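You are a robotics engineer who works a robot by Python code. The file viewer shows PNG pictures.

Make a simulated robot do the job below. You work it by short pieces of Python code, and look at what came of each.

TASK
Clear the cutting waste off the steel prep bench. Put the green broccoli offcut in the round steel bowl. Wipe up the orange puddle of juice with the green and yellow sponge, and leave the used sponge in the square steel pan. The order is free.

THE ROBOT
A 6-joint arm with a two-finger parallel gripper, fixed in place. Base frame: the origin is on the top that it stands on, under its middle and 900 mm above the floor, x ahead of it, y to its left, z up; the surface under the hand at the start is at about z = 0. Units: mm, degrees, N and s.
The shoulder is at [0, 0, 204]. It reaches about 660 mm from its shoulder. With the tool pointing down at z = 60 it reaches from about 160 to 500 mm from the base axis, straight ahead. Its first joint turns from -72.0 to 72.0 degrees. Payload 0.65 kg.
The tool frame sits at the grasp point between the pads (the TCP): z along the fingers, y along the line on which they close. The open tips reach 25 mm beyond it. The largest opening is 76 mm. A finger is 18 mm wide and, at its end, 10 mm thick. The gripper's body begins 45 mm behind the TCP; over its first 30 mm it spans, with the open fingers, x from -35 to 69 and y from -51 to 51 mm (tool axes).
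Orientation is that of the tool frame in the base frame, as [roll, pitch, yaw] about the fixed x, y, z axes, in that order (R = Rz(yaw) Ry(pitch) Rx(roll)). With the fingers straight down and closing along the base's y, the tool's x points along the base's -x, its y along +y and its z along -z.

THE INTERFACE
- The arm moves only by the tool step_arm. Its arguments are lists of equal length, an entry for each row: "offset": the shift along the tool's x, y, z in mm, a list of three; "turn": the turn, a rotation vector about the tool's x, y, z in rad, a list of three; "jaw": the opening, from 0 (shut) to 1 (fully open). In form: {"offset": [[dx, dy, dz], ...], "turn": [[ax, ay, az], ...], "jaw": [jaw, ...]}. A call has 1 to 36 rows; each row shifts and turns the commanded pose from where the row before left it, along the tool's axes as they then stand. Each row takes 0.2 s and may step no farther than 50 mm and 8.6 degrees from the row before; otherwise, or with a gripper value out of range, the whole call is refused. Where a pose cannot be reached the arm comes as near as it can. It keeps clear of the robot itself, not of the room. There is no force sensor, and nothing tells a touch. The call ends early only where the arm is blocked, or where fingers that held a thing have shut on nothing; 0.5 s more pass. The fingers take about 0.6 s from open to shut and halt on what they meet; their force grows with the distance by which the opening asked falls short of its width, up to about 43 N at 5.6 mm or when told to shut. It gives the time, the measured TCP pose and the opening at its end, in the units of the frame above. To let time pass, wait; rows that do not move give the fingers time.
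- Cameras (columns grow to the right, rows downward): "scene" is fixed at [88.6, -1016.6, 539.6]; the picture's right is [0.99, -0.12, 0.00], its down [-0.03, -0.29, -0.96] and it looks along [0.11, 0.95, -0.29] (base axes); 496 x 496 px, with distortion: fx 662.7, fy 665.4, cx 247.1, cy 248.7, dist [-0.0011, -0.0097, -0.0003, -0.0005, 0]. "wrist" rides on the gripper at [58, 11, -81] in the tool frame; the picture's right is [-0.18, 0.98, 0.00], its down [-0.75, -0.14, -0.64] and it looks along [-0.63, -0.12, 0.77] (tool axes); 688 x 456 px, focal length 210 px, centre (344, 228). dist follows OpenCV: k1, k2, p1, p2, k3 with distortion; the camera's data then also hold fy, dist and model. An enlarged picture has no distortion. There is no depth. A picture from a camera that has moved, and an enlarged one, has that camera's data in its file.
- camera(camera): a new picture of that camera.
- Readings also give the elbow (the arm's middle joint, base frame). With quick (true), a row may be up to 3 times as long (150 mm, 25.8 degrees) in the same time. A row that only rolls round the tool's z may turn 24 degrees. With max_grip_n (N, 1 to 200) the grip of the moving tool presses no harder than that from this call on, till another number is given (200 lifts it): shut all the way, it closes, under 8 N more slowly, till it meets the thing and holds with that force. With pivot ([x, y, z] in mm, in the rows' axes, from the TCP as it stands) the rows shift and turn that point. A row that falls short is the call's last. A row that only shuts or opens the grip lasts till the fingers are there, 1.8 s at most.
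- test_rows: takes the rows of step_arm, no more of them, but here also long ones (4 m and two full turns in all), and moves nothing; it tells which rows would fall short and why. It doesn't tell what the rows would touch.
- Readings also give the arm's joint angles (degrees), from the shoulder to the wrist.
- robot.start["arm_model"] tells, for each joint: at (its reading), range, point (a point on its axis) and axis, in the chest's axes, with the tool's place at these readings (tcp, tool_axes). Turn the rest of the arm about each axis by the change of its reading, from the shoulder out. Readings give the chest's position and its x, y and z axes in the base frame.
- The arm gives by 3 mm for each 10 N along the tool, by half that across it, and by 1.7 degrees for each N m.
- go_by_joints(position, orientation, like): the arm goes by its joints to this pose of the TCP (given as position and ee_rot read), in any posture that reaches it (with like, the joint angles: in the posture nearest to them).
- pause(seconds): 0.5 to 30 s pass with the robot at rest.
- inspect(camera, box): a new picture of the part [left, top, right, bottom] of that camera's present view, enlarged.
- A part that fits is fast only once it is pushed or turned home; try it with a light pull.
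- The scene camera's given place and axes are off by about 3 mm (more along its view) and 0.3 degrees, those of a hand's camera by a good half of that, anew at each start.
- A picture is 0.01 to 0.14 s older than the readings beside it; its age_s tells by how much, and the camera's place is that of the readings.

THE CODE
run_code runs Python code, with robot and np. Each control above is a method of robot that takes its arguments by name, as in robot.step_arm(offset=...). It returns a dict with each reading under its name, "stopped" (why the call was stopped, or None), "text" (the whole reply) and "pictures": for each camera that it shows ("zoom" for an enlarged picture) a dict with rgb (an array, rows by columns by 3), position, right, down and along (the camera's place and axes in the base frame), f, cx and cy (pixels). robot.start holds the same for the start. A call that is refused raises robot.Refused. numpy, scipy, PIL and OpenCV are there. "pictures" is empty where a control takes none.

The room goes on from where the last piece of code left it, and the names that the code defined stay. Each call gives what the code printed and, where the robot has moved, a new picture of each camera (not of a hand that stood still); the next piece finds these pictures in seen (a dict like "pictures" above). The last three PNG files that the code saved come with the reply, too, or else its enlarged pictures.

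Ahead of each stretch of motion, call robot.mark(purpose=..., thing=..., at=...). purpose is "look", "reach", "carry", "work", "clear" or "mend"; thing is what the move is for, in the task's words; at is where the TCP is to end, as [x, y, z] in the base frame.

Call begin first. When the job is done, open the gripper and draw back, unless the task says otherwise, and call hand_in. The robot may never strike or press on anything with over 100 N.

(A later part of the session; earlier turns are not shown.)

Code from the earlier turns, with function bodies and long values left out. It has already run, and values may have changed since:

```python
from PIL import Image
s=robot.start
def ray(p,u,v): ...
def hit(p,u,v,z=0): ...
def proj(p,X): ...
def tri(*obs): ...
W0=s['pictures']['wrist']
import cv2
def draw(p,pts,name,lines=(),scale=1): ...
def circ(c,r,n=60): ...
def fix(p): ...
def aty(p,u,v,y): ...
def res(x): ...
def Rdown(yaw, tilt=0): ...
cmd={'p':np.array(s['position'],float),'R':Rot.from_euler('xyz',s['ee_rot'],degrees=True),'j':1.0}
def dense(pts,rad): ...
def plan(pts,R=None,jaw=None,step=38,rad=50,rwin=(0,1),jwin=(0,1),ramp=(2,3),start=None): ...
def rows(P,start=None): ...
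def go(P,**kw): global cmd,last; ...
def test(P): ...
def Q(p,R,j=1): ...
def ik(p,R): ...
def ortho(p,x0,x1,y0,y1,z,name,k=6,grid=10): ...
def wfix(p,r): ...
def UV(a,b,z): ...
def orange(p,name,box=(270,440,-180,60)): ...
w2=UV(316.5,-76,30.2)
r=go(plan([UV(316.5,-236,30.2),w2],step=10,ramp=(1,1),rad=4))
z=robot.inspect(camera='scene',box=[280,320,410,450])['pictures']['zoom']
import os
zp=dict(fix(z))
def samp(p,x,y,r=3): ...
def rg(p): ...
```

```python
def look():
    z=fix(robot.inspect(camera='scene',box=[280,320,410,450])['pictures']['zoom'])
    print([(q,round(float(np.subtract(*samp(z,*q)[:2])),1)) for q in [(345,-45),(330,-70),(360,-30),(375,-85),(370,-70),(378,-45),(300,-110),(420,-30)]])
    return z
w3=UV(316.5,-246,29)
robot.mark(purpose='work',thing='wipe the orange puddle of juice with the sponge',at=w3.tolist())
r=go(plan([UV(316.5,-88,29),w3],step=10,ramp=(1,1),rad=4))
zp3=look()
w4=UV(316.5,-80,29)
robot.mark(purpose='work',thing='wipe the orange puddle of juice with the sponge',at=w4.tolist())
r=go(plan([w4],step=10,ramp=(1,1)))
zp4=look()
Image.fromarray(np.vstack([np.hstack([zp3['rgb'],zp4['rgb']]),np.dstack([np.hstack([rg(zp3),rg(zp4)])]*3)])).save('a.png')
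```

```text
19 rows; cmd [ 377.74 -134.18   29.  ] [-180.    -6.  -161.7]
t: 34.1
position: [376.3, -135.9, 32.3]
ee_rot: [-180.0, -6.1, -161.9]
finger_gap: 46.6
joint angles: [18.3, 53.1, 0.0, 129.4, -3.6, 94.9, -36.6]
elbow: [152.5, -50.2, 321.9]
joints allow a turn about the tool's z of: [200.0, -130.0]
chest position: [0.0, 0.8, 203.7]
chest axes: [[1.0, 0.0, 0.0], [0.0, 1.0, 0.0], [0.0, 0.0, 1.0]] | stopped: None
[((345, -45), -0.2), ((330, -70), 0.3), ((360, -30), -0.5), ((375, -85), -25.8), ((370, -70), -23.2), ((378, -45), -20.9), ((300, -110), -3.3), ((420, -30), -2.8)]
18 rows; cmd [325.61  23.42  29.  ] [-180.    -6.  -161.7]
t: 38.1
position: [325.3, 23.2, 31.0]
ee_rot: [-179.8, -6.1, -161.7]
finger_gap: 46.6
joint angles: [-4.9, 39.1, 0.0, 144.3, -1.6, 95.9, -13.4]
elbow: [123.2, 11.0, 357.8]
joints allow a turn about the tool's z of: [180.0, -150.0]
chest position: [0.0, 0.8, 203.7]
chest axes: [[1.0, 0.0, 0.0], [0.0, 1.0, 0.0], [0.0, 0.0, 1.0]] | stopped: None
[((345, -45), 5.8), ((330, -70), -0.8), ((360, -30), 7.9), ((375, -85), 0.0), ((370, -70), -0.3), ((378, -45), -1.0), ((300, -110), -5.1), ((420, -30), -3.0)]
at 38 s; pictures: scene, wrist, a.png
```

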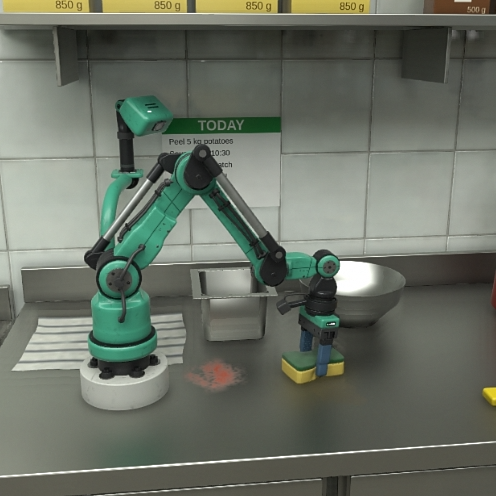

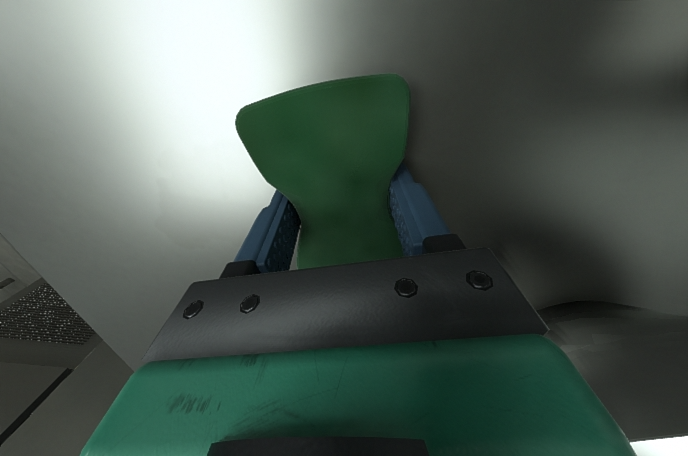

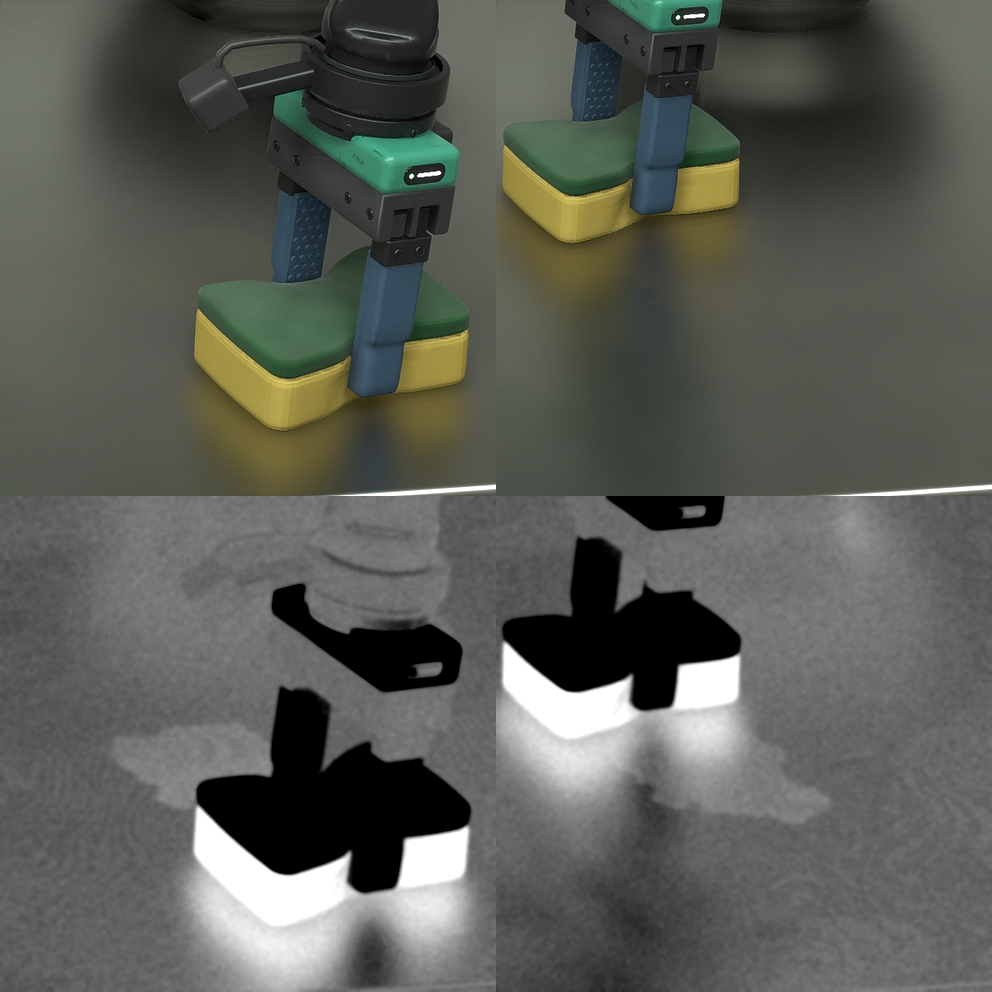

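```python
w5=UV(316.5,-242,28.7);w6=UV(316.5,-82,28.7)
robot.mark(purpose='work',thing='wipe the orange puddle of juice with the sponge',at=w6.tolist())
A=plan([w5],step=10,ramp=(1,1));B=plan([w6],step=10.1,ramp=(1,1),start=A[-1])
r=go(A+B)
zp6=look()
Image.fromarray(np.hstack([zp6['rgb'],np.dstack([rg(zp6)]*3)])).save('a.png')
Zp=fix(robot.inspect(camera='scene',box=[180,250,290,360])['pictures']['zoom'])
def rect(x0,x1,y0,y1,z): return [[x0,y0,z],[x1,y0,z],[x1,y1,z],[x0,y1,z],[x0,y0,z]]
draw(Zp,[],'b.png',[rect(121,280,145,319,99),rect(136,265,160,304,99)],2)
_=ortho(wfix(W0,s),100,310,120,340,99,'c.png',k=4)
```

```text
35 rows; cmd [326.24  21.53  28.7 ] [-180.    -6.  -161.7]
t: 45.5
position: [326.3, 20.7, 30.4]
ee_rot: [-179.7, -6.1, -161.7]
finger_gap: 46.6
joint angles: [-4.5, 39.4, 0.0, 144.5, -1.7, 95.9, -13.7]
elbow: [126.2, 7.9, 358.6]
joints allow a turn about the tool's z of: [180.0, -150.0]
chest position: [0.0, 0.8, 203.7]
chest axes: [[1.0, 0.0, 0.0], [0.0, 1.0, 0.0], [0.0, 0.0, 1.0]] | stopped: None
[((345, -45), 5.3), ((330, -70), -2.5), ((360, -30), 8.7), ((375, -85), -1.8), ((370, -70), -1.9), ((378, -45), -2.1), ((300, -110), -5.1), ((420, -30), -3.0)]
at 45 s; pictures: scene, wrist, a.png, b.png, c.png
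```

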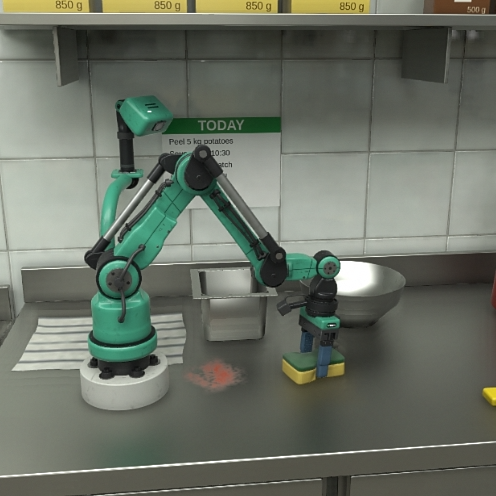

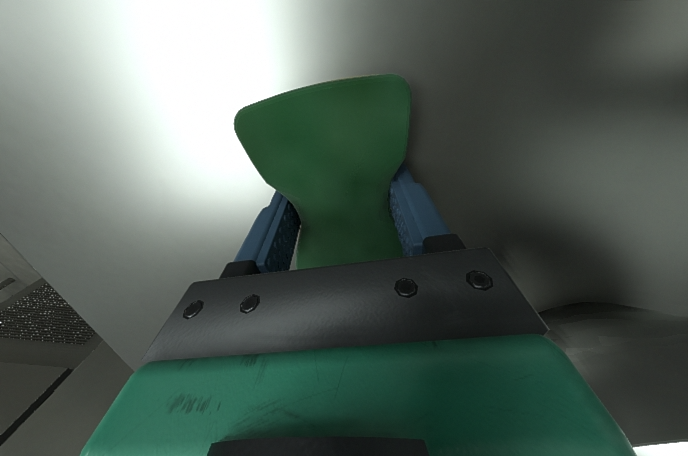

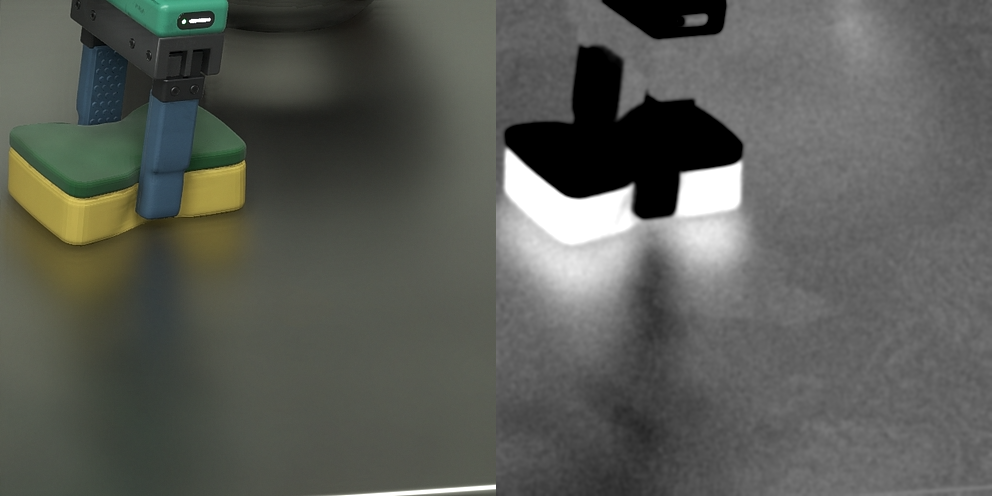

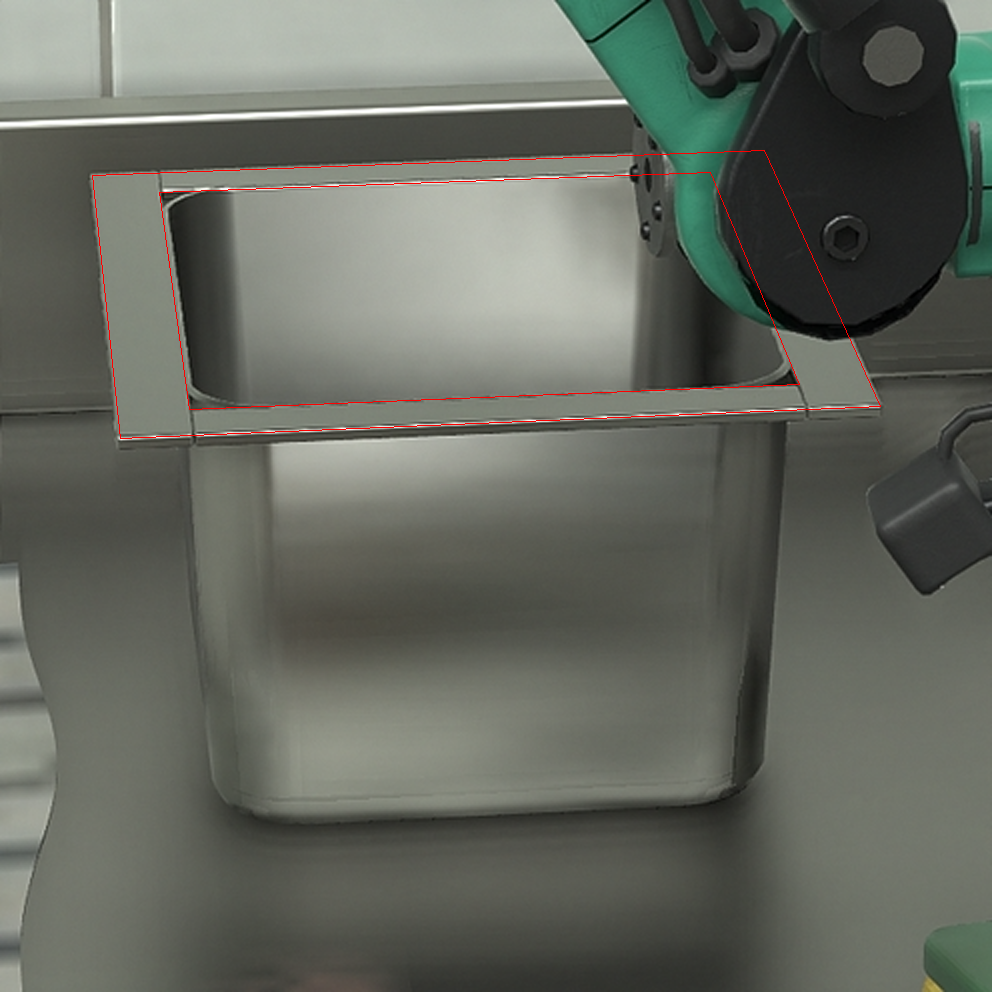

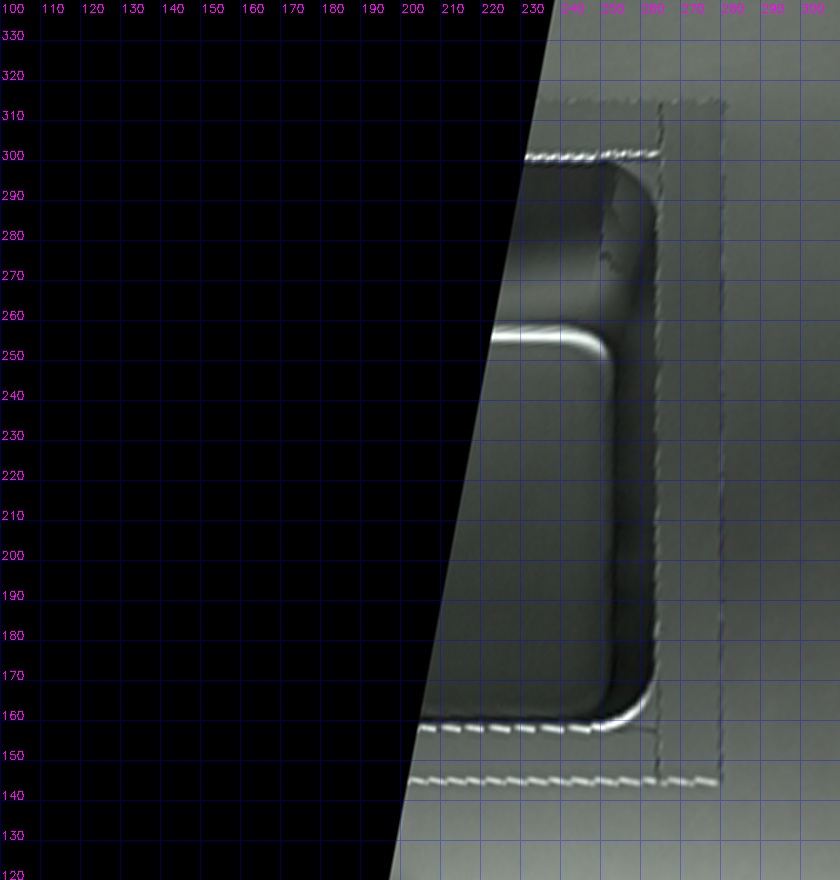

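```python
Rp=Rdown(0,-6)
tp=[201.5,230,36.5]
P=plan([[315,40,172],[201.5,230,182],tp],R=Rp,rad=[80,40],rwin=(.1,.6),step=38,ramp=(2,5))
t=robot.test_rows(**rows(P))['text'];print(t)
for q in P: print(q['p'],end=' ')
if t.startswith('every'):
    robot.mark(purpose='carry',thing='used sponge to the square steel pan',at=tp)
    r=go(P)
    z7=look()
    Image.fromarray(np.hstack([z7['rgb'],np.dstack([rg(z7)]*3)])).save('a.png')
```

```text
every row is in reach
[325.26  23.13  41.16] [323.31  26.34  66.07] [320.17  31.5  103.38] [312.87  43.64 138.18] [298.72  67.27 163.49] [280.3   98.09 174.55] [260.95 130.48 176.76] [241.59 162.89 178.47] [222.23 195.3  180.17] [204.87 224.36 167.54] [201.5  230.   130.99] [201.5  230.    99.49] [201.5 230.   74.3] [201.5 230.   55.4] [201.5 230.   42.8] [201.5 230.   36.5] 16 rows; cmd [201.5 230.   36.5] [180.  -6. 180.]
t: 49.2
position: [202.7, 231.4, 38.6]
ee_rot: [-179.8, -6.1, -179.9]
finger_gap: 46.6
joint angles: [-46.6, 33.1, 0.0, 146.9, 4.3, 94.3, 46.7]
elbow: [79.4, 77.6, 368.3]
joints allow a turn about the tool's z of: [120.0, -210.0]
chest position: [0.0, 0.8, 203.7]
chest axes: [[1.0, 0.0, 0.0], [0.0, 1.0, 0.0], [0.0, 0.0, 1.0]] | stopped: None
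[((345, -45), -2.2), ((330, -70), -1.8), ((360, -30), -2.2), ((375, -85), -2.0), ((370, -70), -2.1), ((378, -45), -2.1), ((300, -110), -3.7), ((420, -30), -2.6)]
at 49 s; pictures: scene, wrist, a.png
```

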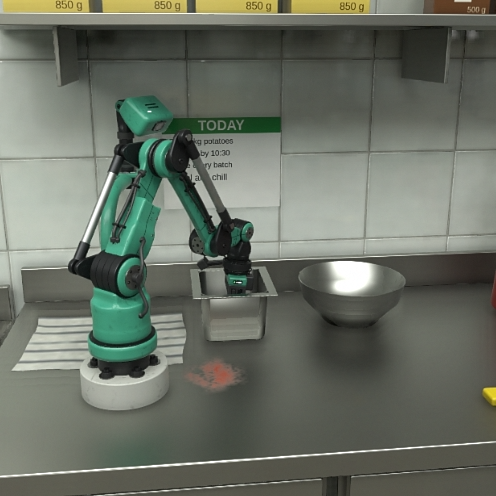

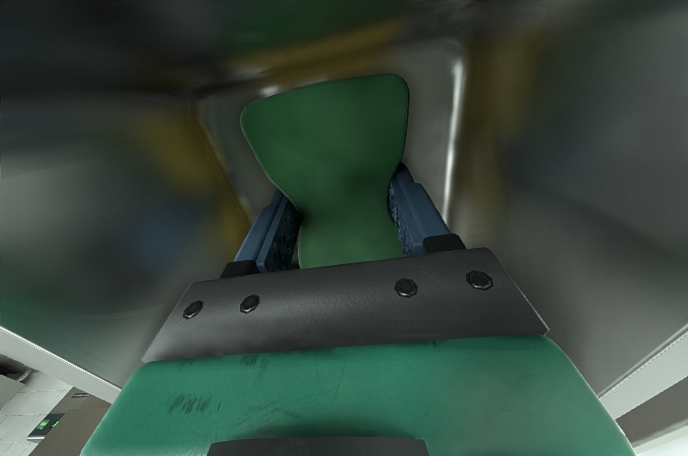

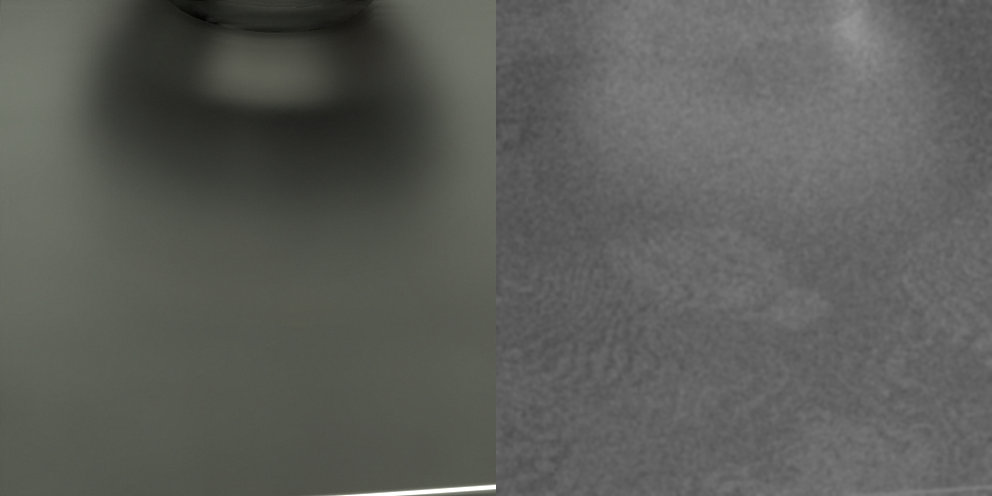

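```python
te=[250,225,270]
robot.mark(purpose='clear',thing='used sponge in the square steel pan',at=te)
r=go([Q(cmd['p'],cmd['R'],1)])
if r['finger_gap']>72:
    r=go(plan([[201.5,230,190],te],rad=50,step=40))
    robot.inspect(camera='wrist',box=[230,10,470,270])
    robot.inspect(camera='scene',box=[170,240,420,420])
```

```text
1 rows; cmd [201.5 230.   36.5] [180.  -6. 180.]
t: 49.9
position: [202.7, 231.4, 38.6]
ee_rot: [-179.8, -6.1, -179.9]
finger_gap: 75.8
joint angles: [-46.6, 33.1, 0.0, 147.0, 4.3, 94.3, 46.7]
elbow: [75.9, 79.6, 369.3]
joints allow a turn about the tool's z of: [120.0, -210.0]
chest position: [0.0, 0.8, 203.7]
chest axes: [[1.0, 0.0, 0.0], [0.0, 1.0, 0.0], [0.0, 0.0, 1.0]] | stopped: None
9 rows; cmd [250. 225. 270.] [180.  -6. 180.]
t: 52.1
position: [249.2, 224.4, 272.1]
ee_rot: [-179.8, -6.1, -179.9]
finger_gap: 75.8
joint angles: [-40.2, 15.5, 0.0, 78.5, 3.8, 94.8, 40.2]
elbow: [42.0, 32.8, 397.2]
joints allow a turn about the tool's z of: [130.0, -210.0]
chest position: [0.0, 0.8, 203.7]
chest axes: [[1.0, 0.0, 0.0], [0.0, 1.0, 0.0], [0.0, 0.0, 1.0]] | stopped: None
at 52 s; pictures: scene, wrist, 072_zoom.png, 073_zoom.png
```

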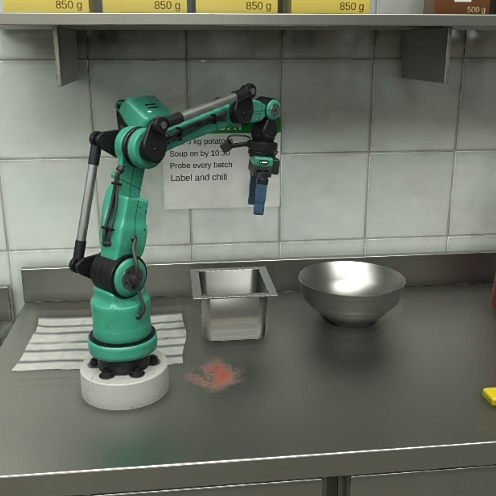

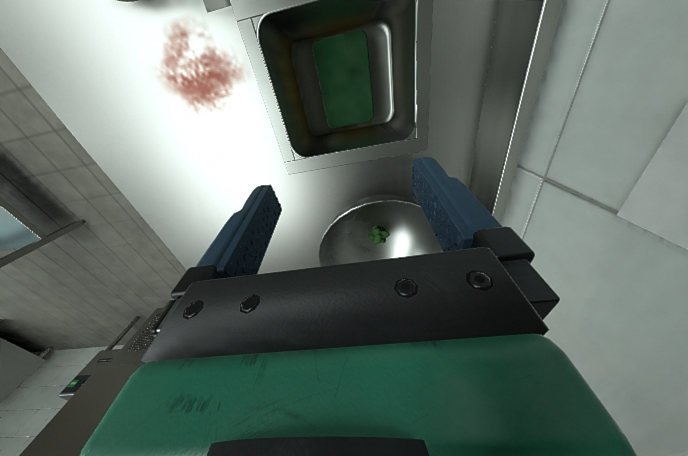

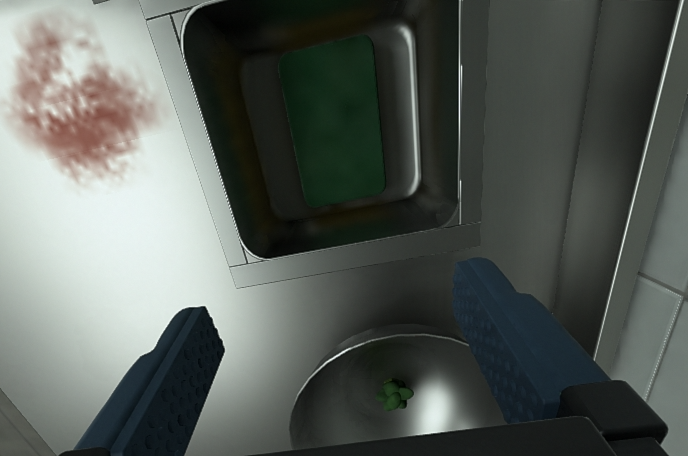

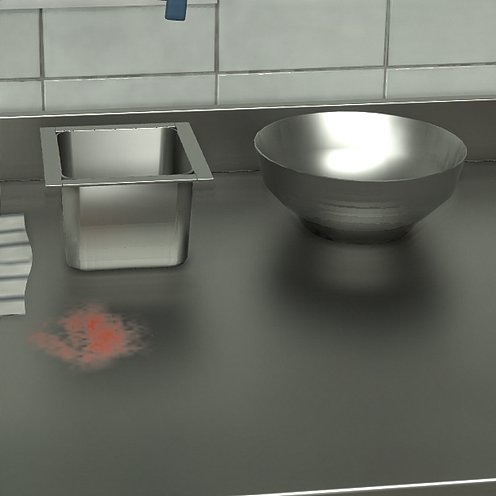

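Request:
hand_in()

```text
Handed in.
```

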